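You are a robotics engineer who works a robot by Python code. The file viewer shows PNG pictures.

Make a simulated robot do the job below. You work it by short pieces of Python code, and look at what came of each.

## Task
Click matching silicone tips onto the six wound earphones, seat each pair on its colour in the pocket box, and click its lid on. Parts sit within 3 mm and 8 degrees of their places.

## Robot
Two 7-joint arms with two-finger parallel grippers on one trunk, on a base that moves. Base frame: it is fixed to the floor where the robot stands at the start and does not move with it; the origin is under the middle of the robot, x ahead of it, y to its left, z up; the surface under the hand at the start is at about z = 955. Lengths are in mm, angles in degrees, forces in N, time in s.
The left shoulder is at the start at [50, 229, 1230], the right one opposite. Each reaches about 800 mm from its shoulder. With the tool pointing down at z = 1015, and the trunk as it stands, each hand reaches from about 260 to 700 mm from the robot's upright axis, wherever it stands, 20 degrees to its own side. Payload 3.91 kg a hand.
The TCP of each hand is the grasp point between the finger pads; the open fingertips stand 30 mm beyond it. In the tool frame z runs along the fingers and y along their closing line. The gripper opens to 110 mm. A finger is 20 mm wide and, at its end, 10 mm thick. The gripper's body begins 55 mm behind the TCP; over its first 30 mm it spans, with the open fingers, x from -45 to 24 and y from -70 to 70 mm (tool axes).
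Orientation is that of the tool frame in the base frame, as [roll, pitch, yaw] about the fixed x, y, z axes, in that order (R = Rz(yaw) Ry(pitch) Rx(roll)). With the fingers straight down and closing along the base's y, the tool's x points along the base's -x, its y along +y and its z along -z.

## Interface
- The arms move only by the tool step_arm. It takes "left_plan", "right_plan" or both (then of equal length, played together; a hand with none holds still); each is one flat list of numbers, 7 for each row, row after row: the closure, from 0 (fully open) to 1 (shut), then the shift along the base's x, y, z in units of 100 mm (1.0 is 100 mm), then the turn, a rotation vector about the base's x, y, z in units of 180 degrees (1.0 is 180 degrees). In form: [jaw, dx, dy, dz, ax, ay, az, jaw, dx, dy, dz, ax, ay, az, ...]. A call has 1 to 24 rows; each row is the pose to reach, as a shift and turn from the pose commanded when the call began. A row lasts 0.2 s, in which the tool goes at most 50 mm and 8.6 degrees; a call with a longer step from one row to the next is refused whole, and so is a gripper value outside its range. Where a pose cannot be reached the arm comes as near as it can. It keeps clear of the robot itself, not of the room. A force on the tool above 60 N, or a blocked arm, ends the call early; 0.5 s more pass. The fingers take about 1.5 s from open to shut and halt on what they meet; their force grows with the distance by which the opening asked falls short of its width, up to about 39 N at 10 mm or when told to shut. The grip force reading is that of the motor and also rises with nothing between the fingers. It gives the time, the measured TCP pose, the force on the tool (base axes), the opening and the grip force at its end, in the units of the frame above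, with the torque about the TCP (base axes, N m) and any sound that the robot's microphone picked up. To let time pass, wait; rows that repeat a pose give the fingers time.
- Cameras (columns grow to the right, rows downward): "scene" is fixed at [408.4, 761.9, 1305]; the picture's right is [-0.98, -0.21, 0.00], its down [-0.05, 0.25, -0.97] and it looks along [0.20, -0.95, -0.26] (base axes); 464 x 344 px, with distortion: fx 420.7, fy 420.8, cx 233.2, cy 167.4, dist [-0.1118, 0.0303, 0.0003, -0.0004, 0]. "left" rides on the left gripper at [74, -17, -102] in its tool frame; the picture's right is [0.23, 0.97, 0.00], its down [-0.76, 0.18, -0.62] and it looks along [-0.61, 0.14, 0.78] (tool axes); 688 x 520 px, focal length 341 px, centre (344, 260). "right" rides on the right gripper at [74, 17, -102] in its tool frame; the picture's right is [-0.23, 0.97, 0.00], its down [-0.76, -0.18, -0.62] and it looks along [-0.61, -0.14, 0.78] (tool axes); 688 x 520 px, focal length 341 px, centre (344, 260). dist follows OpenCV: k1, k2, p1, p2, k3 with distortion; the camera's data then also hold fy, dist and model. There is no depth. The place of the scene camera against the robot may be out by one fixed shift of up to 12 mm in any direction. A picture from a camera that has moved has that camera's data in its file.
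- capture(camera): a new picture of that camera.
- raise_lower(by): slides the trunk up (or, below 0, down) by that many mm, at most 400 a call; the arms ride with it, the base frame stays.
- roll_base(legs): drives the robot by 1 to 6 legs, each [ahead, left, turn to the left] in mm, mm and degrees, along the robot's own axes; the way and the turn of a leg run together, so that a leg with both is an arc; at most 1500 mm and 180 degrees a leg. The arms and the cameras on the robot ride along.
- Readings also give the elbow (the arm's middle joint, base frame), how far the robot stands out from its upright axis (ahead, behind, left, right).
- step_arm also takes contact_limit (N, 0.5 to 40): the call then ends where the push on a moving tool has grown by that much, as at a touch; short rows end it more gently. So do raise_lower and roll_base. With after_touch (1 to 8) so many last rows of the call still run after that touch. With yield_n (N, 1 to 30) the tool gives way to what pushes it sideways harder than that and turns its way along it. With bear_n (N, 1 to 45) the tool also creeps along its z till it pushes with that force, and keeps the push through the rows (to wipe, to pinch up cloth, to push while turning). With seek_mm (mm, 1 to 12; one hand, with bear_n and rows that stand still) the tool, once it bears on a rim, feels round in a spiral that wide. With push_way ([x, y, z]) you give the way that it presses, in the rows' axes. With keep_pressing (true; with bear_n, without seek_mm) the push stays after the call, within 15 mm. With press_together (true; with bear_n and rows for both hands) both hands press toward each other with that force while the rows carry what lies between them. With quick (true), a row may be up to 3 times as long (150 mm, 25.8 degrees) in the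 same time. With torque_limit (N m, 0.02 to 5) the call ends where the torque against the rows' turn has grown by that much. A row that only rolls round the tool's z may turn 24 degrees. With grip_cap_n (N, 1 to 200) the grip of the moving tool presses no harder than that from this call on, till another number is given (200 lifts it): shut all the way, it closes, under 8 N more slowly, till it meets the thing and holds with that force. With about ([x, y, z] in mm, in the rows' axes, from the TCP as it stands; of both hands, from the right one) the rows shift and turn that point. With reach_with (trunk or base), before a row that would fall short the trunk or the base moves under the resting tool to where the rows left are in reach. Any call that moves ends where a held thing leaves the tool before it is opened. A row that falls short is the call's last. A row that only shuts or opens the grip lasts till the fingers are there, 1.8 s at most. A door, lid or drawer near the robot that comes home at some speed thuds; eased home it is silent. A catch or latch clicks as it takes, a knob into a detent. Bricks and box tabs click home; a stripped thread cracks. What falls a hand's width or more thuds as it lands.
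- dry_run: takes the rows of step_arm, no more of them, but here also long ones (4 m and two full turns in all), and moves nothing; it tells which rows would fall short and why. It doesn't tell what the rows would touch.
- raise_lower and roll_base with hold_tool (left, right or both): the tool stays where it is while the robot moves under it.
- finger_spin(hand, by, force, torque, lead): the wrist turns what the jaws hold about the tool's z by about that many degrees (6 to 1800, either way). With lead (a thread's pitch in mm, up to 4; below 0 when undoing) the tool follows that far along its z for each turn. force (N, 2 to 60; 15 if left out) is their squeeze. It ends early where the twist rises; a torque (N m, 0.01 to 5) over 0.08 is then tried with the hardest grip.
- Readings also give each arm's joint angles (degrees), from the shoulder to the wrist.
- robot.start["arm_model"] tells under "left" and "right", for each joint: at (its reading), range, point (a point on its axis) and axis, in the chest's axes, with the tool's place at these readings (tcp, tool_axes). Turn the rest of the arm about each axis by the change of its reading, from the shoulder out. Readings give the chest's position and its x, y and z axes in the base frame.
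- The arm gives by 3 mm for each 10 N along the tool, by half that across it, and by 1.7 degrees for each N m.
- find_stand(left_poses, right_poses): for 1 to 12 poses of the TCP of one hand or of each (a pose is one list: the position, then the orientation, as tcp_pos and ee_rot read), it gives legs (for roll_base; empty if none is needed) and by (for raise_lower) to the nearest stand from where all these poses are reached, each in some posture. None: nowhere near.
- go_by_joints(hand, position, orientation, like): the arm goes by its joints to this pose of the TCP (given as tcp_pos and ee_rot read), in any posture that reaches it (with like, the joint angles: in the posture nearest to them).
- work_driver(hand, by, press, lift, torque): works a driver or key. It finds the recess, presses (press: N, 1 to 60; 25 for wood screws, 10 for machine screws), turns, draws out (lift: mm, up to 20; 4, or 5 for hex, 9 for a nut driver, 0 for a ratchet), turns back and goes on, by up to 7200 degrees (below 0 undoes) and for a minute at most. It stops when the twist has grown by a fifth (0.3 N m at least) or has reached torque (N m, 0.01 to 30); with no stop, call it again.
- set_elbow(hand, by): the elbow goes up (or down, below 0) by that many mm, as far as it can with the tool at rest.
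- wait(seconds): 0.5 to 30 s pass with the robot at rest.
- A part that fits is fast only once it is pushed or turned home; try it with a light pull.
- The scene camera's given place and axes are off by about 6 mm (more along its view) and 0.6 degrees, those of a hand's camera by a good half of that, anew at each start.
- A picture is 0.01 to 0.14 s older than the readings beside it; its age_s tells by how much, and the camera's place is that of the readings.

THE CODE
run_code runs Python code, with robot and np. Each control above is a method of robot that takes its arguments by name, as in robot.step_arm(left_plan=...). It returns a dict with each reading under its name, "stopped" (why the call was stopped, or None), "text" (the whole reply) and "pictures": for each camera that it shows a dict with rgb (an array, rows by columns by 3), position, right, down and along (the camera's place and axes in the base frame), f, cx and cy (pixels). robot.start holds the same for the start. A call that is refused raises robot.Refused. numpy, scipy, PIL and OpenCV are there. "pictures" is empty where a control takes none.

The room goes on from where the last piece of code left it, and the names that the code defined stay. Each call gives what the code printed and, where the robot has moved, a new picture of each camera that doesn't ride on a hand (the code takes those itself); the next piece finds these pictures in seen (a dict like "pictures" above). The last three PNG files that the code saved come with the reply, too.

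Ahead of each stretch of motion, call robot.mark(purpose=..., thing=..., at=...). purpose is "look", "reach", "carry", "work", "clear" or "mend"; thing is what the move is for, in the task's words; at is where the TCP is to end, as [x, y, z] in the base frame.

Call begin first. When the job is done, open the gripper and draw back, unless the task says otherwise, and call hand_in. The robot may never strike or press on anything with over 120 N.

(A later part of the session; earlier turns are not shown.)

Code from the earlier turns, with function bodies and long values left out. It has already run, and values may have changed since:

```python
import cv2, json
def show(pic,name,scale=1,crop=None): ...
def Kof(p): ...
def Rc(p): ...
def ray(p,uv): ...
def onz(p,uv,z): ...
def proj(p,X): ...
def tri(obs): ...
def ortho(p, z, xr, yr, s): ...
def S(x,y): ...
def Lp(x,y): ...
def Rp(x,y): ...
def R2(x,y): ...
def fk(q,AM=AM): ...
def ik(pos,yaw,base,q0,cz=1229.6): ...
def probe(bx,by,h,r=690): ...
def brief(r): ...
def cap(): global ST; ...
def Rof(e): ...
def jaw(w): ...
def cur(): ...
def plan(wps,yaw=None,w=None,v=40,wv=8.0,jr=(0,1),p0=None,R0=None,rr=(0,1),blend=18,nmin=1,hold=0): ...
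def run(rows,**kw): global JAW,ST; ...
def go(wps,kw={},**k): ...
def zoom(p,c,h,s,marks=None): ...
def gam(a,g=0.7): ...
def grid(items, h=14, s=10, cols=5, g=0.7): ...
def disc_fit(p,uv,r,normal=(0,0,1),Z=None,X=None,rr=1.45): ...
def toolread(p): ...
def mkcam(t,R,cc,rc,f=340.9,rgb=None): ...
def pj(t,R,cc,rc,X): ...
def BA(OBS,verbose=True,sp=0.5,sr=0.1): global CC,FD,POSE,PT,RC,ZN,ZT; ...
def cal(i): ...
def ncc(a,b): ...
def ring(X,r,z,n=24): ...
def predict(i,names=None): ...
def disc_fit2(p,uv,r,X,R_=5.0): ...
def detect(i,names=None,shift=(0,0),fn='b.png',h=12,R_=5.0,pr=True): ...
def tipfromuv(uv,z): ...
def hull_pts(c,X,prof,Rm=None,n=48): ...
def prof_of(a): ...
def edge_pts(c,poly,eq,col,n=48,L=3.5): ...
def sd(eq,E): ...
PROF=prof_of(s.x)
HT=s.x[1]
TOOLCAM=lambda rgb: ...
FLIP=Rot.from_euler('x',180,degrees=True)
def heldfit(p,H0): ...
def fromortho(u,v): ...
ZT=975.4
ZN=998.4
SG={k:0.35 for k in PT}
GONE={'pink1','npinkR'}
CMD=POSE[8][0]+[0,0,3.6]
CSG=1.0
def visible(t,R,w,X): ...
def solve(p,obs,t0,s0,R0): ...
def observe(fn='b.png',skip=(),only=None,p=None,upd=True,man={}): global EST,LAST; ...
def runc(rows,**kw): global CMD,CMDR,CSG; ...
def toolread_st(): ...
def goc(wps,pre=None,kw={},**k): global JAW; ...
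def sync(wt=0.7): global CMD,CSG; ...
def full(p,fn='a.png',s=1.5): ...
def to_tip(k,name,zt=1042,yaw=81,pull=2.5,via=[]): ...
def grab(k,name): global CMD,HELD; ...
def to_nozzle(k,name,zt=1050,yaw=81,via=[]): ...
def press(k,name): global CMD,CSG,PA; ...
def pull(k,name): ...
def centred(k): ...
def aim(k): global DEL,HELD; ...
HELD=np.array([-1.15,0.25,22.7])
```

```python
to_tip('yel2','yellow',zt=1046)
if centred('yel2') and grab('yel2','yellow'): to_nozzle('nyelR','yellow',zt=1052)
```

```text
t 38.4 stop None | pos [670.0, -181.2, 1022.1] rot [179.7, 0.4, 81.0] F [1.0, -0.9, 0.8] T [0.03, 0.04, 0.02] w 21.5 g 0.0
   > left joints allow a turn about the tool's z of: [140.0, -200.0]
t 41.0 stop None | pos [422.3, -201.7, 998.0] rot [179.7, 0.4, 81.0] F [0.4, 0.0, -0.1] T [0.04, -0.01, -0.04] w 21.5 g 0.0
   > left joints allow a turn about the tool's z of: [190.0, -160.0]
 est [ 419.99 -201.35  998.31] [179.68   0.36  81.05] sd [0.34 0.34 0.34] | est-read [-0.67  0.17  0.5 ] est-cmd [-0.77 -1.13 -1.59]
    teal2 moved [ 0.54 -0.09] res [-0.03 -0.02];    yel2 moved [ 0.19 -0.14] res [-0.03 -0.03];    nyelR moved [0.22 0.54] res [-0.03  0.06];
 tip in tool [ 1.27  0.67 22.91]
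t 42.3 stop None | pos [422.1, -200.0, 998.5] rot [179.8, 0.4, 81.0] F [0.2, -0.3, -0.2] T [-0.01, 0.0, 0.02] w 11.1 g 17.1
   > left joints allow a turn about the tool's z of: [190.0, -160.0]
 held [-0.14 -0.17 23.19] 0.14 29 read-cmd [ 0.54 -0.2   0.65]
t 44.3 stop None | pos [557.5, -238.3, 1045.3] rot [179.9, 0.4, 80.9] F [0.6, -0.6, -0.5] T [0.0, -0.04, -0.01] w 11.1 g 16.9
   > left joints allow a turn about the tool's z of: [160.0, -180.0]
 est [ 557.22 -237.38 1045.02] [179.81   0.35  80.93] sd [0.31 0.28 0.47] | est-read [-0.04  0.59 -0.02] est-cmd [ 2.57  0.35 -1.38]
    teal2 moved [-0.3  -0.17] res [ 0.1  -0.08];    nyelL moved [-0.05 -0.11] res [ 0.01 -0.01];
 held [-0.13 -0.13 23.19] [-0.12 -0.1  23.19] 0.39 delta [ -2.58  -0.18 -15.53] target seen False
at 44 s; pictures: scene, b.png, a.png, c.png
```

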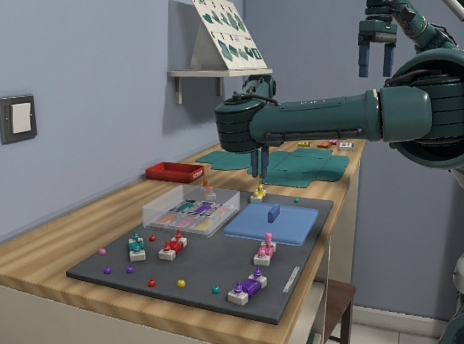

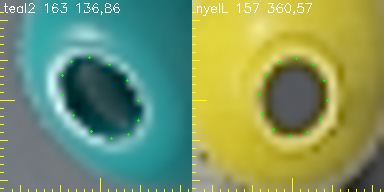

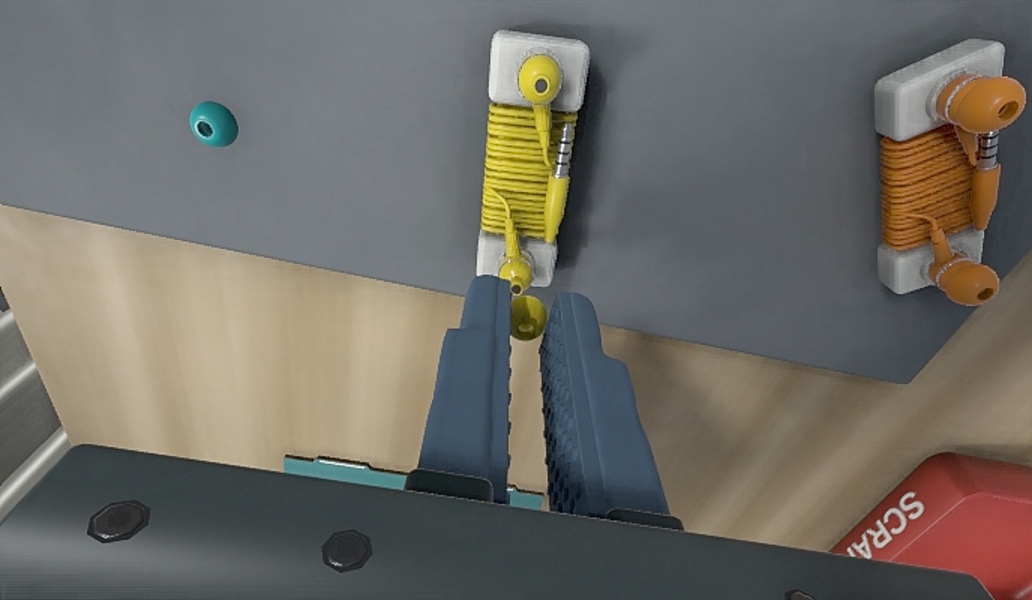

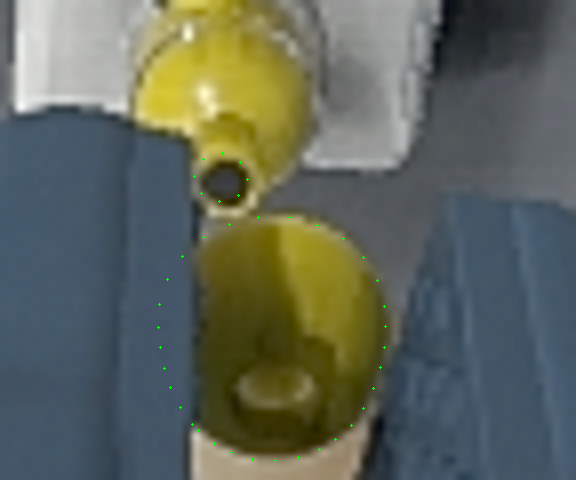

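```python
_vis=visible;FORCE=[None]
def visible(t,R,w,X): return True if (FORCE[0] and X is PT.get(FORCE[0])) else _vis(t,R,w,X)
def to_nozzle(k,name,zt=1050,yaw=81,via=[]):
    N=PT[k];o=Rof([180,0,yaw]).apply(HELD*[1,1,0]);T=N-o
    robot.mark(purpose='carry',thing=f'{name} silicone tip onto {name} earphone',at=[T[0],T[1],ZN+25])
    goc([[CMD[0],CMD[1],zt]]+via+[[T[0],T[1],max(zt+4,1060)],[T[0],T[1],ZN+48.5]],yaw=yaw,v=42,blend=16,rr=(0.1,0.85))
    FORCE[0]=k;observe();FORCE[0]=None;full(LAST);return aim(k)
CSG=2.0;FORCE[0]='nyelR';observe(p=LAST);FORCE[0]=None
if aim('nyelR') and np.abs(DEL[:2]).max()<4:
    if press('nyelR','yellow'): pull('nyelR','yellow')
    else: show(gam(zoom(PA,(352,185),(50,55),8)),'c.png')
```

```text
est [ 557.21 -237.29 1045.32] [179.83   0.36  80.95] sd [0.24 0.24 0.34] | est-read [-0.05  0.68  0.28] est-cmd [ 2.56  0.44 -1.08]
    teal2 moved [-0.24 -0.05] res [ 0.07 -0.04];    nyelL moved [-0.02  0.09] res [ 0.03 -0.17];    nyelR moved [ 0.29 -0.42] res [-0.09  0.22];
 held [-0.12 -0.11 23.19] [-0.12 -0.09 23.19] 0.39 delta [ -2.29  -0.68 -15.83] target seen True
t 47.6 stop stopped in row 13 (left hand): the force on the tool changed by as much as was asked; the commanded pose now lies on the row's line, as far along as the tool got | pos [554.9, -237.4, 1024.3] rot [179.6, 0.6, 81.0] F [0.0, 0.8, 1.9] T [0.04, -0.04, -0.04] w 11.1 g 17.7
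   > left joints allow a turn about the tool's z of: [160.0, -180.0]
   > heard: snap
   > stopped in row 13 (left hand): the force on the tool changed by as much as was asked; the commanded pose now lies on the row's line, as far along as the tool got
 snap True z over nozzle 25.9 held [-0.04 -0.12 23.19]
t 48.2 stop None | pos [555.7, -238.4, 1026.1] rot [179.8, 0.0, 81.0] F [0.3, -0.1, -0.5] T [-0.02, 0.02, 0.0] w 11.1 g 17.4
   > left joints allow a turn about the tool's z of: [160.0, -180.0]
at 48 s; pictures: scene, b.png, c.png
```

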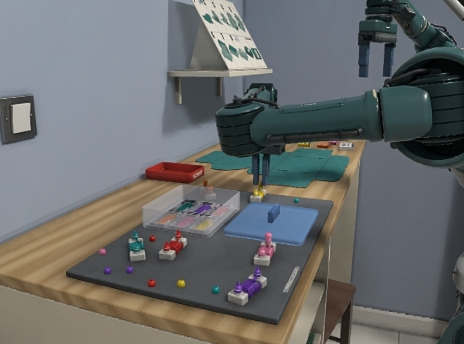

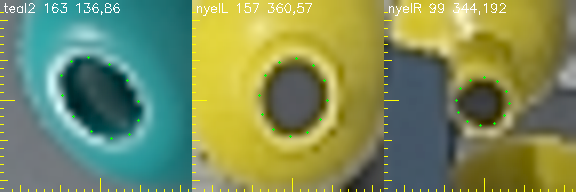

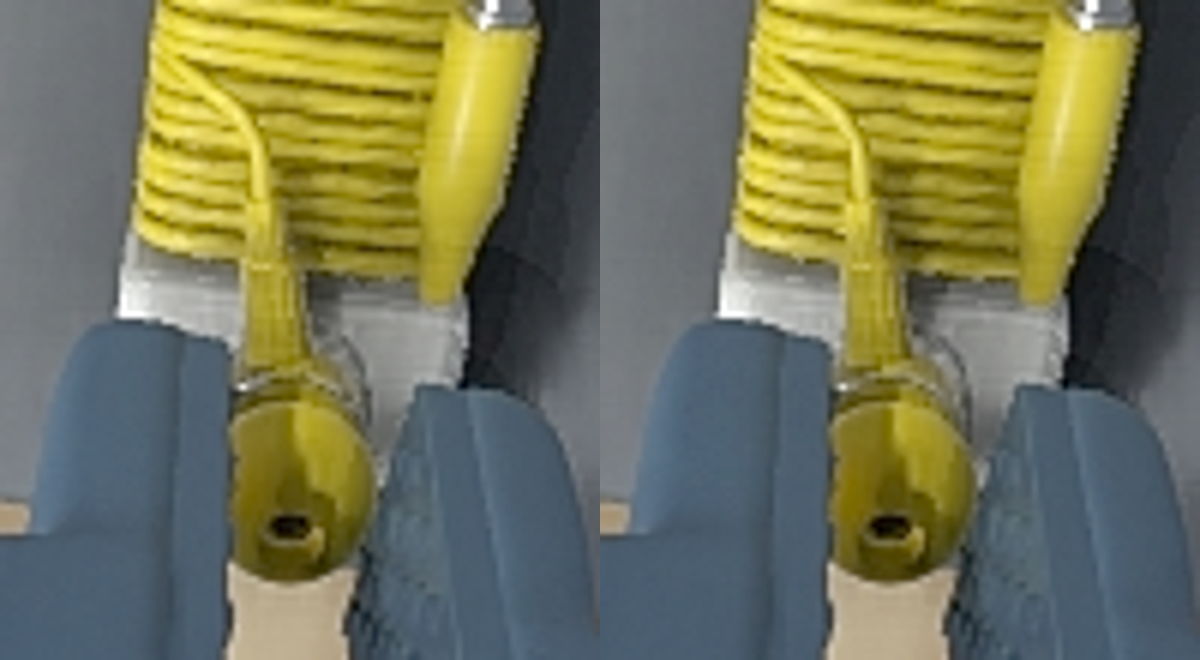

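```python
to_tip('teal2','teal',zt=1044)
if centred('teal2') and grab('teal2','teal'): to_nozzle('ntealR','teal',zt=1060)
```

```text
t 49.1 stop None | pos [554.8, -237.8, 1022.6] rot [179.8, 0.0, 81.0] F [-0.5, 0.7, -0.3] T [-0.01, 0.02, -0.01] w 22.3 g 0.0
   > left joints allow a turn about the tool's z of: [160.0, -180.0]
t 51.0 stop None | pos [461.9, -205.1, 1000.1] rot [179.8, 0.0, 81.0] F [0.2, -0.7, 0.0] T [-0.03, 0.02, -0.02] w 22.3 g 0.0
   > left joints allow a turn about the tool's z of: [180.0, -160.0]
 est [ 461.32 -205.46 1000.46] [179.71   0.1   81.  ] sd [0.32 0.35 0.44] | est-read [-0.46 -0.23  0.07] est-cmd [-0.5  -0.4   0.56]
    teal2 moved [0.24 0.18] res [-0.07  0.05];    nyelL moved [-0.33 -0.57] res [ 0.01 -0.01];
 tip in tool [ 0.73  0.51 25.06]
t 52.4 stop None | pos [461.6, -204.2, 998.2] rot [179.8, 0.0, 81.0] F [0.3, 0.4, -0.1] T [0.01, -0.03, 0.0] w 10.6 g 18.9
   > left joints allow a turn about the tool's z of: [180.0, -170.0]
 held [-0.47 -0.3  23.  ] 0.14 24 read-cmd [-0.49  0.29 -0.01]
t 55.8 stop None | pos [733.8, 109.6, 1049.0] rot [179.8, 0.0, 80.9] F [0.1, 0.1, 0.5] T [-0.01, 0.02, 0.05] w 10.6 g 19.3
   > left joints allow a turn about the tool's z of: [110.0, -230.0]
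 est [ 732.8   108.72 1048.26] [179.76   0.08  80.9 ] sd [0.33 0.27 0.44] | est-read [-0.17  0.    0.37] est-cmd [-0.08 -0.73  1.36]
    nredL moved [-1.99  0.27] res [0.2 0.5];    nredR moved [0.77 0.23] res [-0.18 -0.63];    ntealR moved [ 1.63 -3.07] res [0.43 5.79];    pink2 moved [0.7  0.25] res [-0.04  0.  ];    ntealL moved [-2.92 -3.85] res [-0.38 -0.86];
 held [-0.44 -0.15 23.  ] [-0.42  0.01 23.  ] 0.22 delta [  1.53  -2.29 -18.97] target seen True
at 56 s; pictures: scene, b.png, a.png, c.png
```

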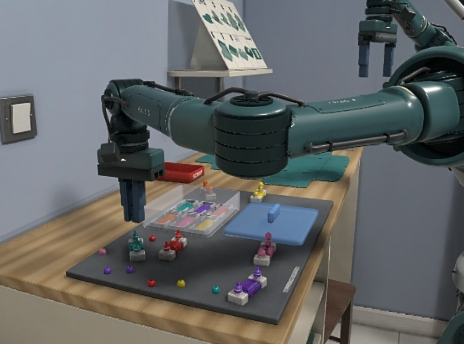

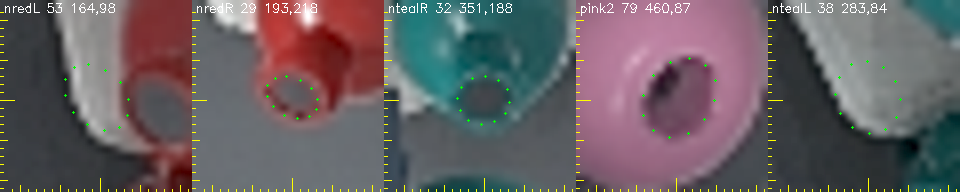

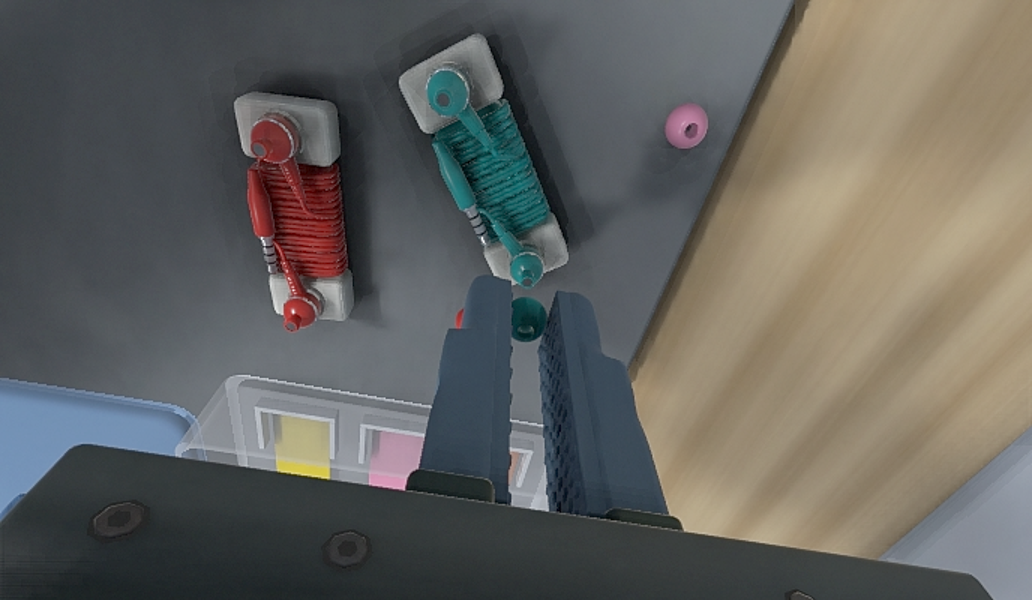

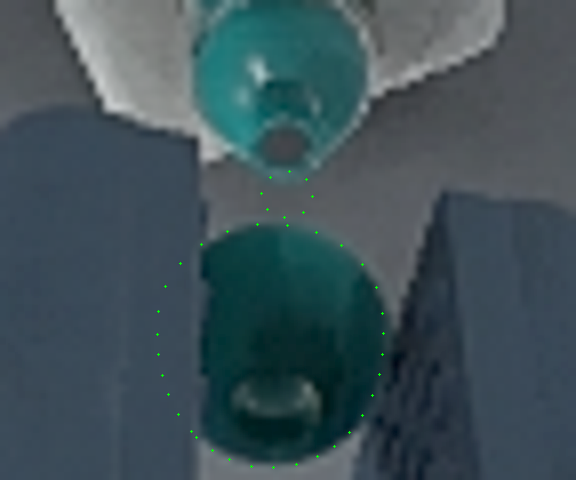

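```python
HUE={'pink':(170,90,135),'red':(170,35,35),'teal':(10,125,120),'yel':(200,185,30),'or':(200,110,30),'pur':(95,45,160)}
def noz_fit(p,uv,X,col,R_):
    th=np.linspace(0,2*np.pi,48,endpoint=False);Cc=np.c_[np.cos(th),np.sin(th),0*th]
    off=proj(p,X+1.5*Cc)-proj(p,X)
    img=cv2.GaussianBlur(np.asarray(p['rgb']).astype(np.float32),(0,0),0.5)
    h=np.array(HUE[col],float);h-=h.mean();h/=np.linalg.norm(h)
    ch=(img@h.astype(np.float32))
    def samp(q): return cv2.remap(ch,q[...,0].astype(np.float32),q[...,1].astype(np.float32),cv2.INTER_LINEAR)
    g=np.arange(-R_,R_+1e-6,0.4);G=np.stack(np.meshgrid(g,g),-1).reshape(-1,1,2)+np.array(uv,float)
    e=samp(G+off*1.3)-samp(G+off*0.6)
    sc=(np.sign(e)*np.sqrt(np.abs(e))).mean(1)
    c0=G[np.argmax(sc),0]
    c,s2,mk=_d2(p,c0,1.5,X,0.66)
    return c,max(sc.max(),0)**2,mk
_d2=disc_fit2
def disc_fit2(p,uv,r,X,R_=5.0):
    if r==1.5:
        k=[k for k in PT if PT[k] is X][0]
        return noz_fit(p,uv,X,k[1:-1],R_)
    return _d2(p,uv,r,X,R_)
PT['nredL']=np.array([659.73,142.1,ZN]);PT['nredR']=np.array([657.2,88.08,ZN]);PT['ntealR']=np.array([732.5,109.0,ZN]);PT['ntealL']=np.array([706.5,156.2,ZN]);PT['pink2']=np.array([779.2,149.4,ZT])
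SG.update(nredL=0.4,nredR=0.4,ntealR=0.8,ntealL=1.5,pink2=0.8)
FORCE[0]='ntealR';observe(p=LAST);FORCE[0]=None;aim('ntealR')
```

```text
est [ 732.03  108.78 1048.23] [179.81   0.08  80.92] sd [0.28 0.26 0.31] | est-read [-0.94  0.06  0.35] est-cmd [-0.86 -0.67  1.33]
    nredL moved [ 0.53 -0.06] res [-0.12  0.1 ];    nredR moved [-0.12  0.02] res [ 0.05 -0.14];    ntealR moved [ 0.42 -0.12] res [0.06 0.22];    pink2 moved [-0.37  0.51] res [0.02 0.03];    ntealL moved [1.64 0.68] res [-0.09 -0.13];
 held [-0.43 -0.07 23.  ] [-0.42  0.01 23.  ] 0.22 delta [  1.03   0.56 -18.94] target seen True
at 56 s; pictures: b.png, c.png
```

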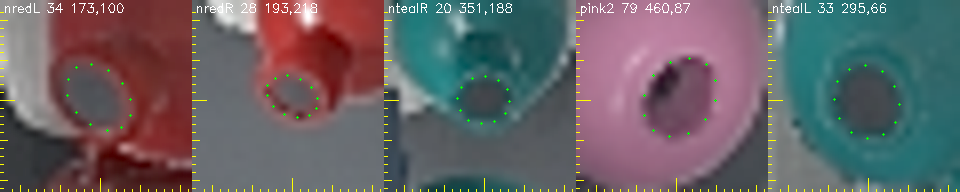

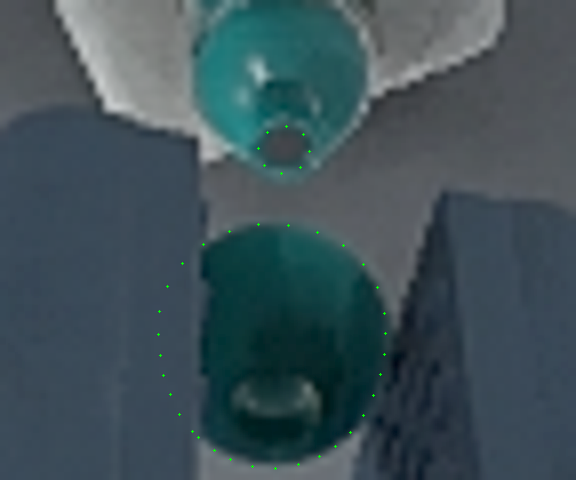

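```python
def press(k,name):
    global CMD,CSG,PA
    sync(1.0);d=DEL.copy();g=-d[2]
    robot.mark(purpose='work',thing=f'click {name} tip onto {name} earphone',at=list(CMD+d-[0,0,7]))
    zs=[3,7.5,12,g-1.5]+[g-1.5+1.6*j for j in range(1,12)]
    fr=[0.45,0.85,1]+[1]*20
    xy=CMD[:2]+d[:2]
    r=runc([[1,d[0]*fr[j]/100,d[1]*fr[j]/100,-z/100,0,0,0] for j,z in enumerate(zs)],contact_limit=10)
    zr=r['left_tcp_pos'][2]
    PA=cap()
    ok='snap' in r['text']
    CMD=np.r_[xy,ZN+24.2 if ok else zr];CSG=1.0
    H,err,E,poly=heldfit(PA,HELD);print(' snap',ok,'z over nozzle',round(zr-ZN,1),'held',H)
    return ok
def click(k,name):
    if press(k,name): pull(k,name);return True
    show(gam(zoom(PA,(352,185),(50,55),8)),'c.png');return False
click('ntealR','teal')
```

```text
t 58.8 stop stopped in row 12 (left hand): the force on the tool changed by as much as was asked; the commanded pose now lies on the row's line, as far along as the tool got | pos [734.0, 109.5, 1024.2] rot [179.7, 0.0, 81.0] F [0.2, 0.0, 3.4] T [-0.01, -0.03, -0.03] w 10.6 g 19.3
   > left joints allow a turn about the tool's z of: [110.0, -230.0]
   > heard: snap
   > stopped in row 12 (left hand): the force on the tool changed by as much as was asked; the commanded pose now lies on the row's line, as far along as the tool got
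 snap True z over nozzle 25.8 held [-0.5  -0.03 23.  ]
t 59.7 stop None | pos [734.9, 111.6, 1025.1] rot [179.8, 0.0, 81.0] F [0.7, -0.3, -1.3] T [-0.01, 0.01, 0.04] w 10.6 g 18.9
   > left joints allow a turn about the tool's z of: [110.0, -230.0]
at 60 s; pictures: scene, c.png
```

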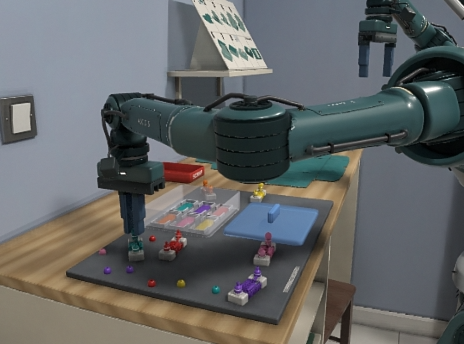

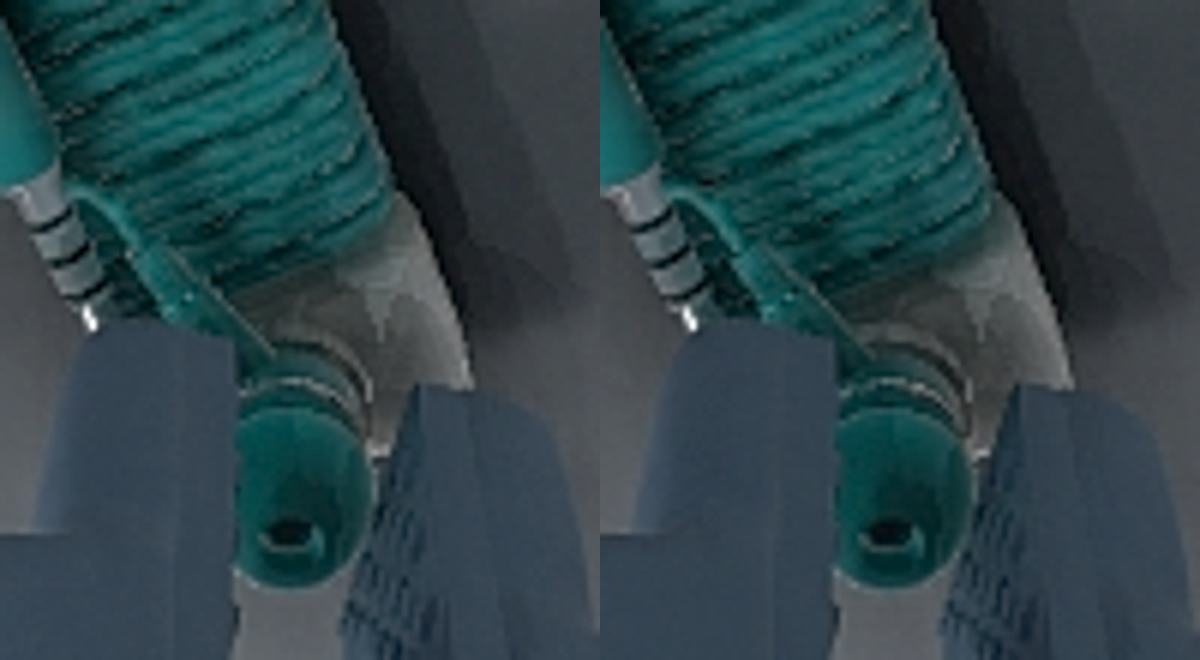

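```python
to_tip('red2','red',zt=1044)
if centred('red2') and grab('red2','red'): to_nozzle('nredR','red',zt=1052)
```

```text
t 60.6 stop None | pos [735.1, 110.6, 1024.9] rot [179.7, 0.0, 81.0] F [0.3, 0.0, 0.4] T [-0.01, 0.03, 0.02] w 21.9 g 0.0
   > left joints allow a turn about the tool's z of: [110.0, -230.0]
t 61.7 stop None | pos [716.6, 77.0, 1000.7] rot [179.7, 0.0, 81.0] F [-0.1, -0.2, -0.3] T [-0.02, -0.02, -0.01] w 21.9 g 0.1
   > left joints allow a turn about the tool's z of: [120.0, -220.0]
 est [714.65  76.47 999.97] [179.7    0.03  80.99] sd [0.26 0.31 0.4 ] | est-read [-1.02  0.37 -0.02] est-cmd [0.39 0.32 0.07]
    nredR moved [ 0.21 -0.09] res [-0.05 -0.01];    red2 moved [ 0.06 -0.07] res [-0.02 -0.03];
 tip in tool [-0.43 -0.39 24.57]
t 63.1 stop None | pos [714.7, 76.9, 997.5] rot [179.8, 0.0, 81.0] F [0.3, -0.7, -0.6] T [0.03, 0.02, 0.0] w 11.2 g 18.3
   > left joints allow a turn about the tool's z of: [120.0, -220.0]
 held [ 0.58  0.04 22.98] 0.22 30 read-cmd [ 0.12  0.73 -0.05]
t 64.5 stop None | pos [657.6, 89.2, 1047.6] rot [179.7, 0.0, 81.0] F [-0.2, -0.3, -0.2] T [-0.02, -0.02, -0.01] w 11.2 g 18.0
   > left joints allow a turn about the tool's z of: [120.0, -210.0]
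 est [ 656.69   88.21 1047.22] [179.73   0.03  80.98] sd [0.24 0.21 0.31] | est-read [-0.42 -0.55  0.14] est-cmd [-0.48  0.76  0.32]
    nredL moved [-0.02 -0.03] res [ 0.01 -0.06];    nredR moved [0.19 0.05] res [-0.07  0.09];    pink2 moved [-0.06 -0.06] res [ 0.02 -0.  ];    ntealL moved [1.38 1.46] res [-0.03  0.01];
 held [ 0.58 -0.04 22.98] [ 0.58 -0.12 22.98] 0.33 delta [  0.7   -0.7  -17.94] target seen True
at 65 s; pictures: scene, b.png, a.png, c.png
```

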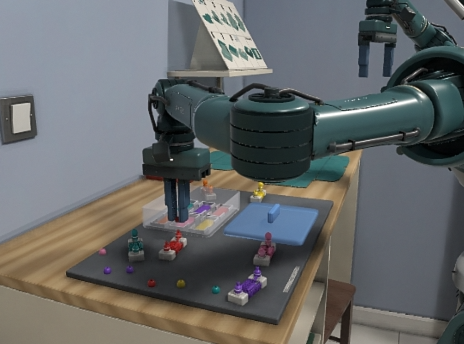

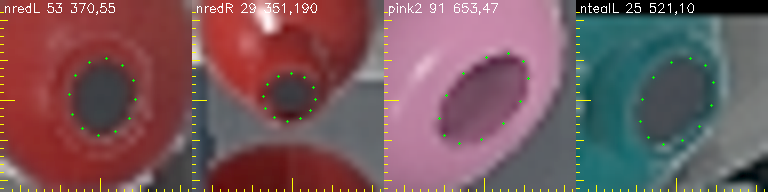

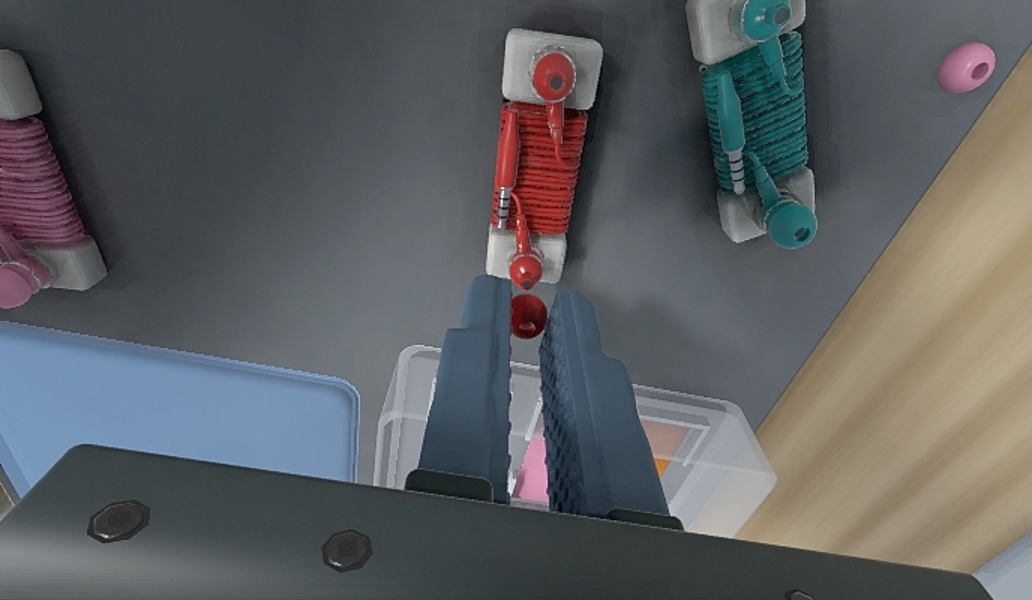

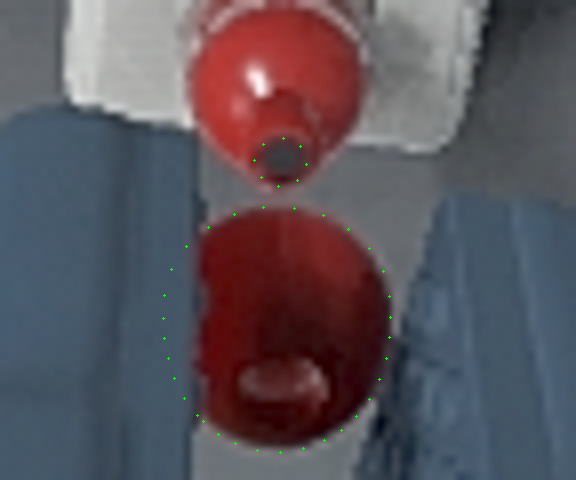

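```python
click('nredR','red')
```

```text
t 67.6 stop stopped in row 13 (left hand): the force on the tool changed by as much as was asked; the commanded pose now lies on the row's line, as far along as the tool got | pos [657.4, 87.5, 1024.5] rot [179.4, 0.2, 81.1] F [-0.4, 0.7, 2.9] T [0.0, -0.03, 0.03] w 11.3 g 18.0
   > left joints allow a turn about the tool's z of: [120.0, -210.0]
   > heard: snap
   > stopped in row 13 (left hand): the force on the tool changed by as much as was asked; the commanded pose now lies on the row's line, as far along as the tool got
 snap True z over nozzle 26.1 held [ 0.69 -0.02 22.98]
t 68.5 stop None | pos [657.4, 86.6, 1026.5] rot [179.9, 0.3, 81.1] F [0.8, 0.6, -0.7] T [-0.06, 0.03, 0.0] w 11.3 g 17.9
   > left joints allow a turn about the tool's z of: [120.0, -210.0]
at 68 s; pictures: scene, c.png
```

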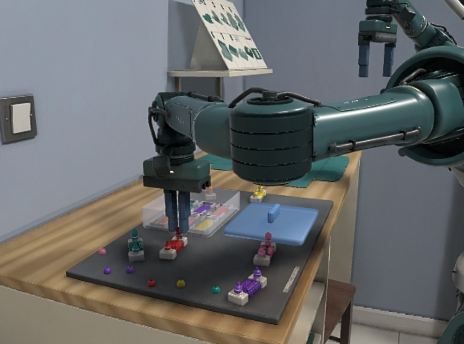

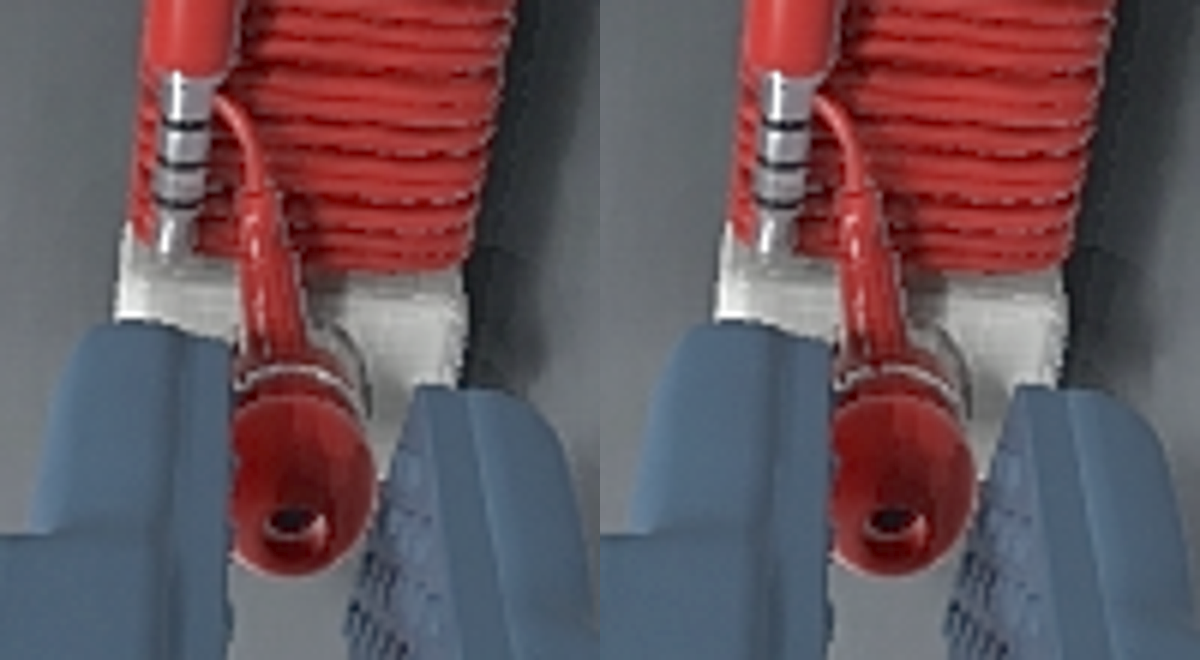

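```python
to_tip('red1','red',zt=1046)
if centred('red1') and grab('red1','red'): to_nozzle('nredL','red',zt=1052)
```

```text
t 69.3 stop None | pos [658.1, 87.3, 1023.5] rot [179.9, 0.2, 81.1] F [-0.1, -0.3, 0.7] T [0.01, 0.05, -0.02] w 22.0 g 0.0
   > left joints allow a turn about the tool's z of: [120.0, -210.0]
t 71.2 stop None | pos [651.2, 229.2, 999.8] rot [180.0, 0.3, 81.1] F [-0.3, -0.3, 0.2] T [-0.02, 0.0, -0.04] w 22.0 g 0.0
   > left joints allow a turn about the tool's z of: [100.0, -230.0]
 est [ 649.73  229.6  1000.32] [179.95   0.3   81.13] sd [0.38 0.38 0.41] | est-read [-0.93  0.12  0.42] est-cmd [ 0.23 -1.2   0.42]
    pur1 moved [-0.06  0.39] res [0.   0.03];    teal1 moved [ 0.47 -0.11] res [-0.02  0.  ];    yel1 moved [ 0.73 -0.06] res [-0.04  0.  ];    red1 moved [1.74 2.24] res [-0.02  0.02];
 tip in tool [ 3.76  0.94 24.9 ]
at 71 s; pictures: scene, b.png, a.png
```

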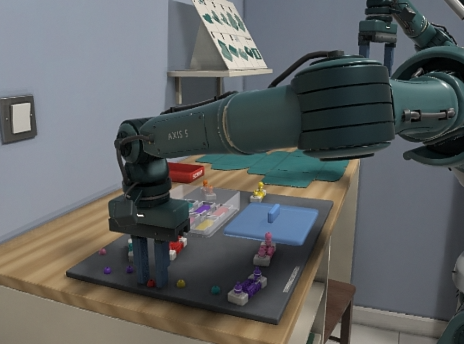

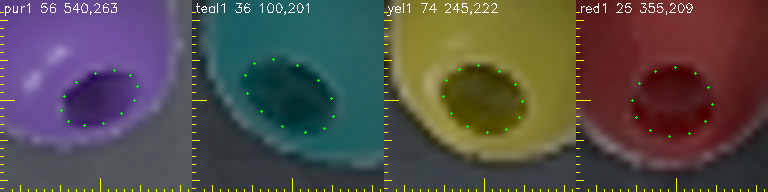

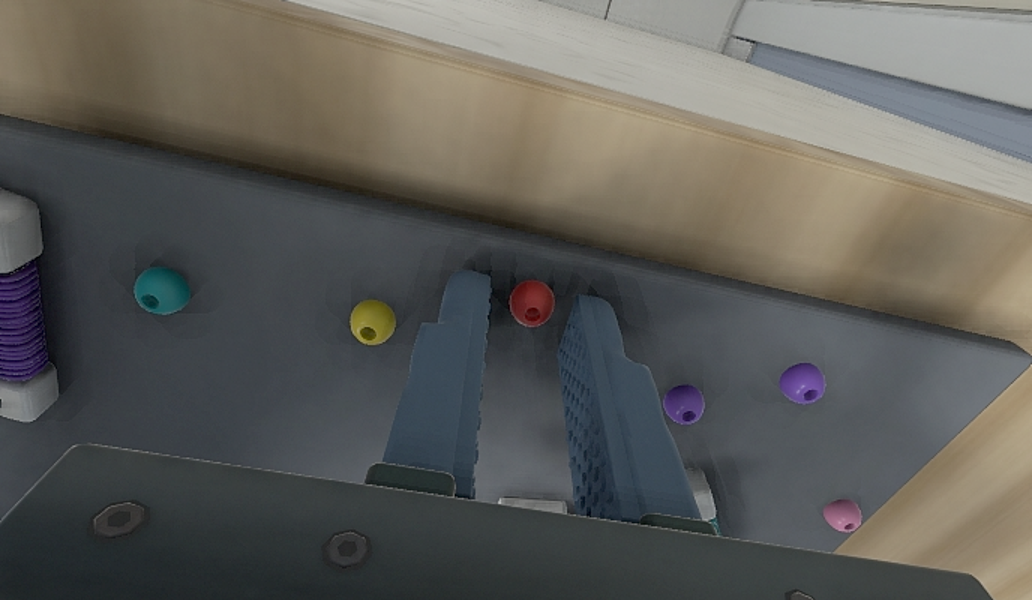

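```python
if grab('red1','red'): to_nozzle('nredL','red',zt=1052)
```

```text
t 72.6 stop None | pos [650.7, 234.0, 998.2] rot [179.9, 0.3, 81.0] F [-0.3, 0.8, 0.1] T [0.01, 0.02, -0.03] w 11.0 g 19.6
   > left joints allow a turn about the tool's z of: [100.0, -230.0]
 held [ 0.38 -0.05 23.15] 0.19 30 read-cmd [-1.11  0.1   0.5 ]
t 74.2 stop None | pos [661.4, 142.5, 1048.3] rot [179.9, 0.2, 81.1] F [-0.2, -0.2, -0.2] T [0.0, 0.01, 0.03] w 11.0 g 19.7
   > left joints allow a turn about the tool's z of: [110.0, -220.0]
 est [ 661.14  142.02 1047.42] [179.88   0.18  81.1 ] sd [0.29 0.27 0.44] | est-read [-0.13 -0.28 -0.1 ] est-cmd [0.91 0.39 0.52]
    nredL moved [-1.34 -0.42] res [ 0.04 -0.01];    pur1 moved [ 0.24 -0.25] res [-0.03 -0.04];    pur2 moved [0.44 0.14] res [-0.03  0.  ];    ntealL moved [-0.2   0.18] res [0.06 0.08];
 held [ 0.38 -0.05 23.15] [ 0.59 -0.01 23.15] 0.53 delta [ -2.2   -0.72 -17.97] target seen True
at 74 s; pictures: scene, b.png, a.png, c.png
```

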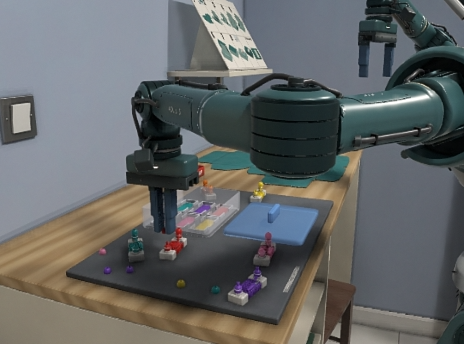

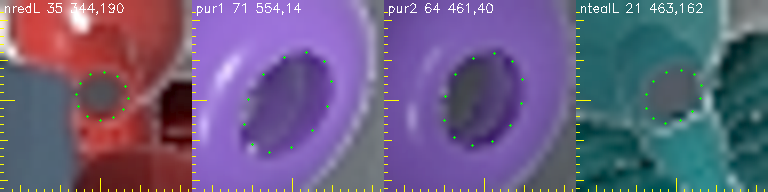

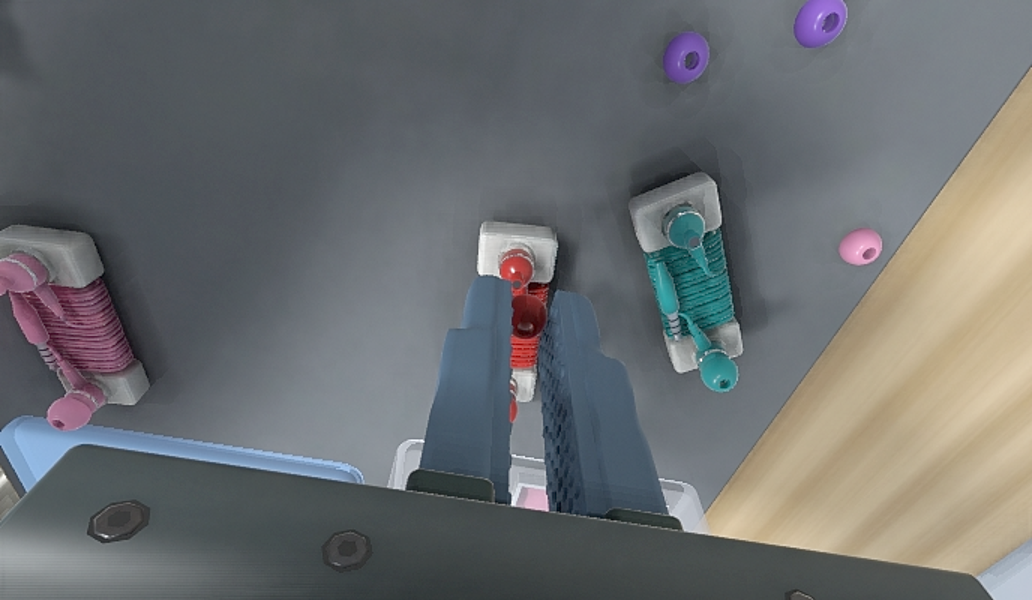

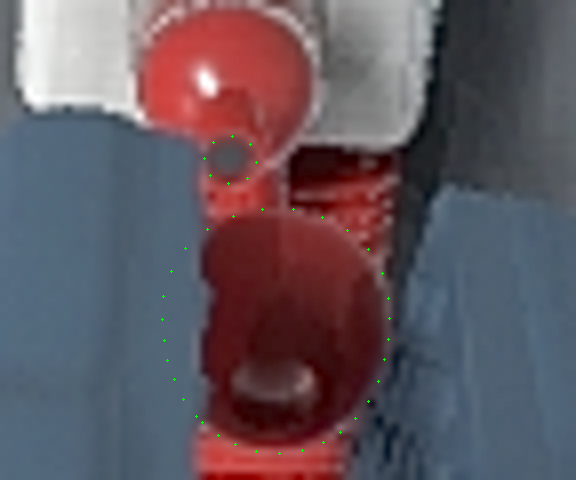

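```python
click('nredL','red')
```

```text
t 77.2 stop stopped in row 12 (left hand): the force on the tool changed by as much as was asked; the commanded pose now lies on the row's line, as far along as the tool got | pos [659.7, 141.2, 1027.0] rot [179.4, 0.2, 81.0] F [0.1, -0.1, 1.4] T [0.0, 0.03, -0.04] w 11.0 g 19.6
   > left joints allow a turn about the tool's z of: [120.0, -220.0]
   > heard: snap
   > stopped in row 12 (left hand): the force on the tool changed by as much as was asked; the commanded pose now lies on the row's line, as far along as the tool got
 snap True z over nozzle 28.6 held [ 0.84  0.09 23.15]
t 77.8 stop None | pos [659.3, 142.8, 1028.5] rot [179.5, 0.3, 81.0] F [0.0, 1.3, 0.4] T [0.03, -0.01, 0.01] w 11.0 g 18.8
   > left joints allow a turn about the tool's z of: [120.0, -220.0]
at 78 s; pictures: scene, c.png
```

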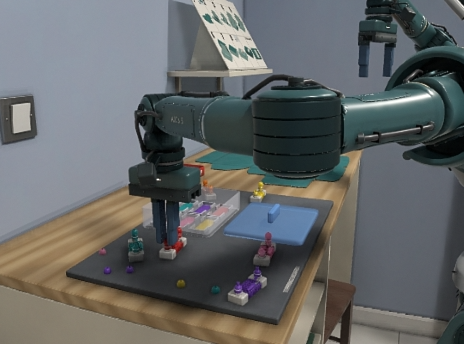

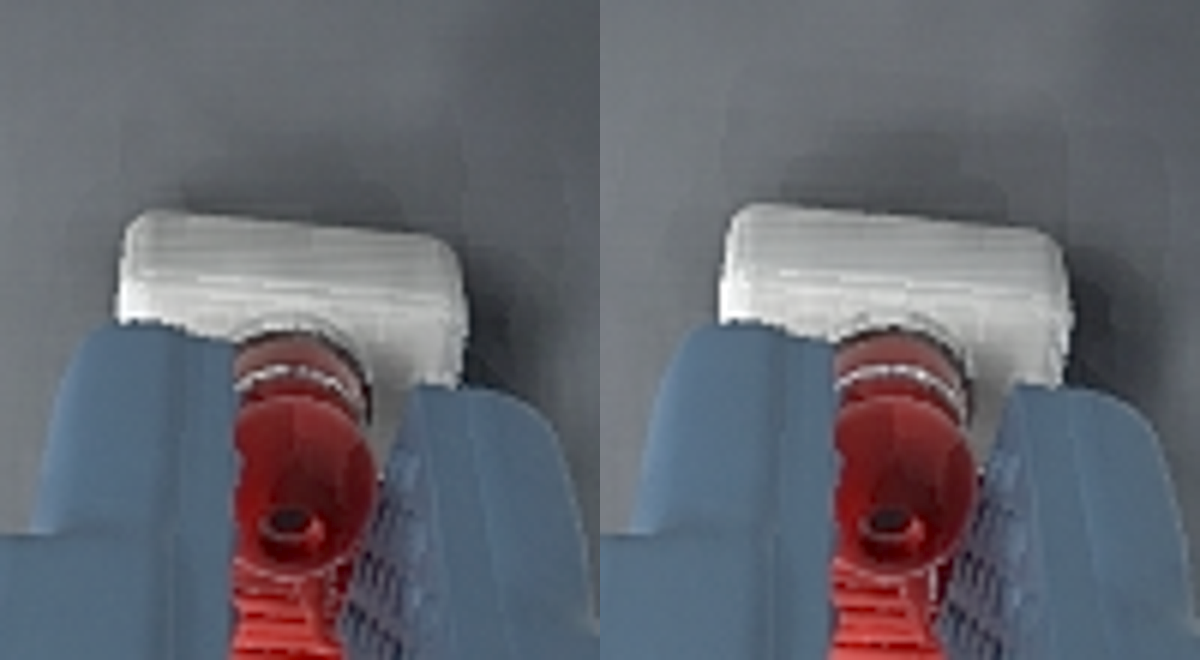

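```python
CMD[2]+=1.0
to_tip('pink2','pink',zt=1047)
if centred('pink2') and grab('pink2','pink'): to_nozzle('npinkL','pink',zt=1052)
```

```text
t 78.7 stop None | pos [658.8, 142.0, 1025.2] rot [-179.9, 0.4, 81.1] F [-0.4, -0.6, 0.4] T [0.03, 0.02, -0.02] w 21.7 g 0.2
   > left joints allow a turn about the tool's z of: [120.0, -220.0]
t 80.8 stop None | pos [779.5, 150.8, 1002.8] rot [-179.9, 0.4, 81.1] F [0.7, -0.1, -0.6] T [-0.01, -0.02, -0.01] w 21.7 g 0.1
   > left joints allow a turn about the tool's z of: [100.0, -240.0]
 est [ 777.39  150.04 1002.85] [-179.95    0.42   81.12] sd [0.23 0.22 0.36] | est-read [-1.09 -0.68 -0.54] est-cmd [-1.38  0.19  2.95]
    pink2 moved [0.34 0.12] res [-0.1   0.03];    pur1 moved [ 0.03 -0.03] res [-0.01 -0.  ];    pur2 moved [-0.07 -0.03] res [ 0.02 -0.01];    ntealL moved [0.12 0.13] res [-0.03  0.05];
 tip in tool [ 0.4   1.73 27.44]
t 82.2 stop None | pos [780.4, 151.2, 997.5] rot [-179.9, 0.5, 81.1] F [-0.5, -0.3, 1.1] T [0.0, -0.01, 0.0] w 10.6 g 18.7
   > left joints allow a turn about the tool's z of: [100.0, -240.0]
 held [-0.28  0.29 22.74] 0.24 30 read-cmd [ 0.96  0.69 -0.86]
t 85.0 stop None | pos [499.3, 130.1, 1045.4] rot [179.9, 0.3, 80.8] F [0.1, -0.7, -1.0] T [-0.01, -0.02, -0.02] w 10.6 g 18.3
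   > left joints allow a turn about the tool's z of: [130.0, -200.0]
 est [ 498.55  128.98 1045.71] [179.77   0.29  80.7 ] sd [0.31 0.34 0.47] | est-read [ 0.13 -0.45  0.68] est-cmd [ 0.71  0.45 -1.19]
    npinkL moved [-0.15  0.08] res [0.05 0.03];
 held [-0.16  0.31 22.74] [-0.04  0.34 22.74] 0.38 delta [ -0.89  -0.33 -16.68] target seen True
at 85 s; pictures: scene, b.png, a.png, c.png
```

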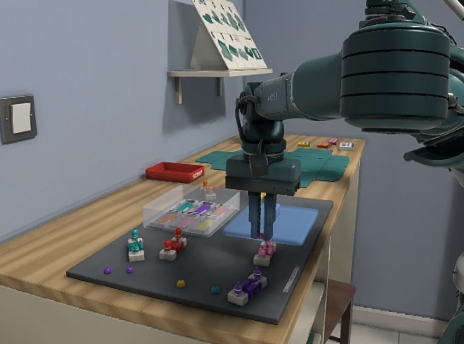

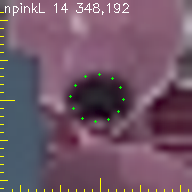

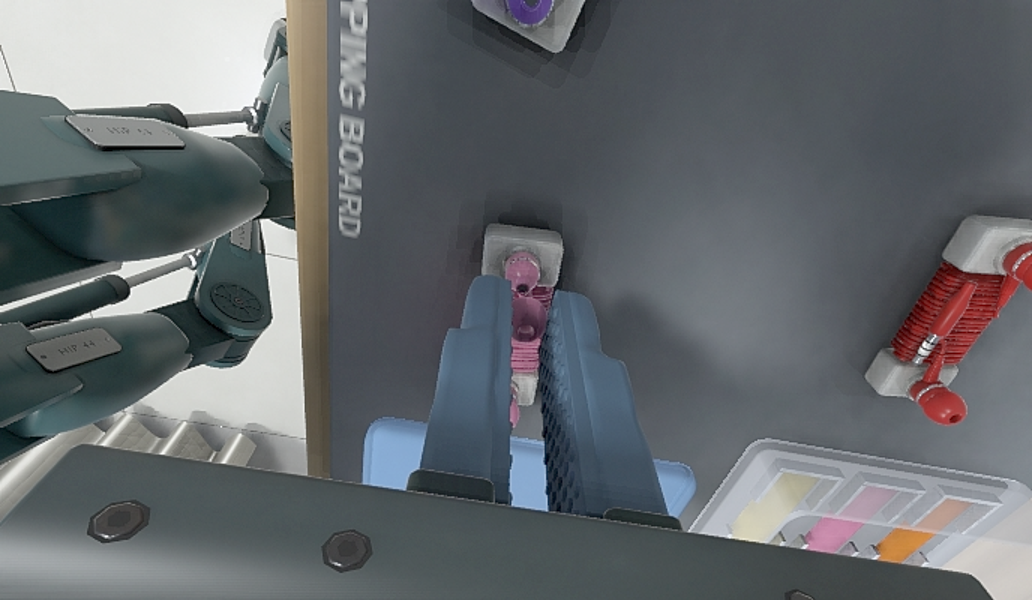

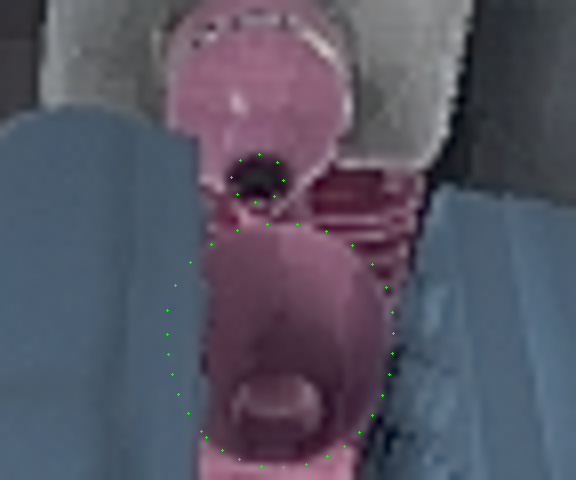

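```python
import inspect
_d3=disc_fit2
def disc_fit2(p,uv,r,X,R_=5.0):
    c,s,mk=_d3(p,uv,r,X,R_)
    return c,(s*1.6 if r==1.5 else s),mk
click('npinkL','pink')
```

```text
t 87.9 stop stopped in row 12 (left hand): the force on the tool changed by as much as was asked; the commanded pose now lies on the row's line, as far along as the tool got | pos [499.4, 128.9, 1023.4] rot [179.8, 0.3, 80.8] F [0.8, 0.3, 1.1] T [0.01, -0.01, -0.01] w 10.6 g 18.2
   > left joints allow a turn about the tool's z of: [130.0, -200.0]
   > heard: snap
   > stopped in row 12 (left hand): the force on the tool changed by as much as was asked; the commanded pose now lies on the row's line, as far along as the tool got
 snap True z over nozzle 25.0 held [ 0.05  0.31 22.74]
t 88.5 stop None | pos [498.3, 129.9, 1023.8] rot [179.9, 0.3, 80.8] F [0.4, 0.4, -0.6] T [0.0, 0.02, -0.01] w 10.6 g 17.9
   > left joints allow a turn about the tool's z of: [130.0, -200.0]
at 88 s; pictures: scene, c.png
```

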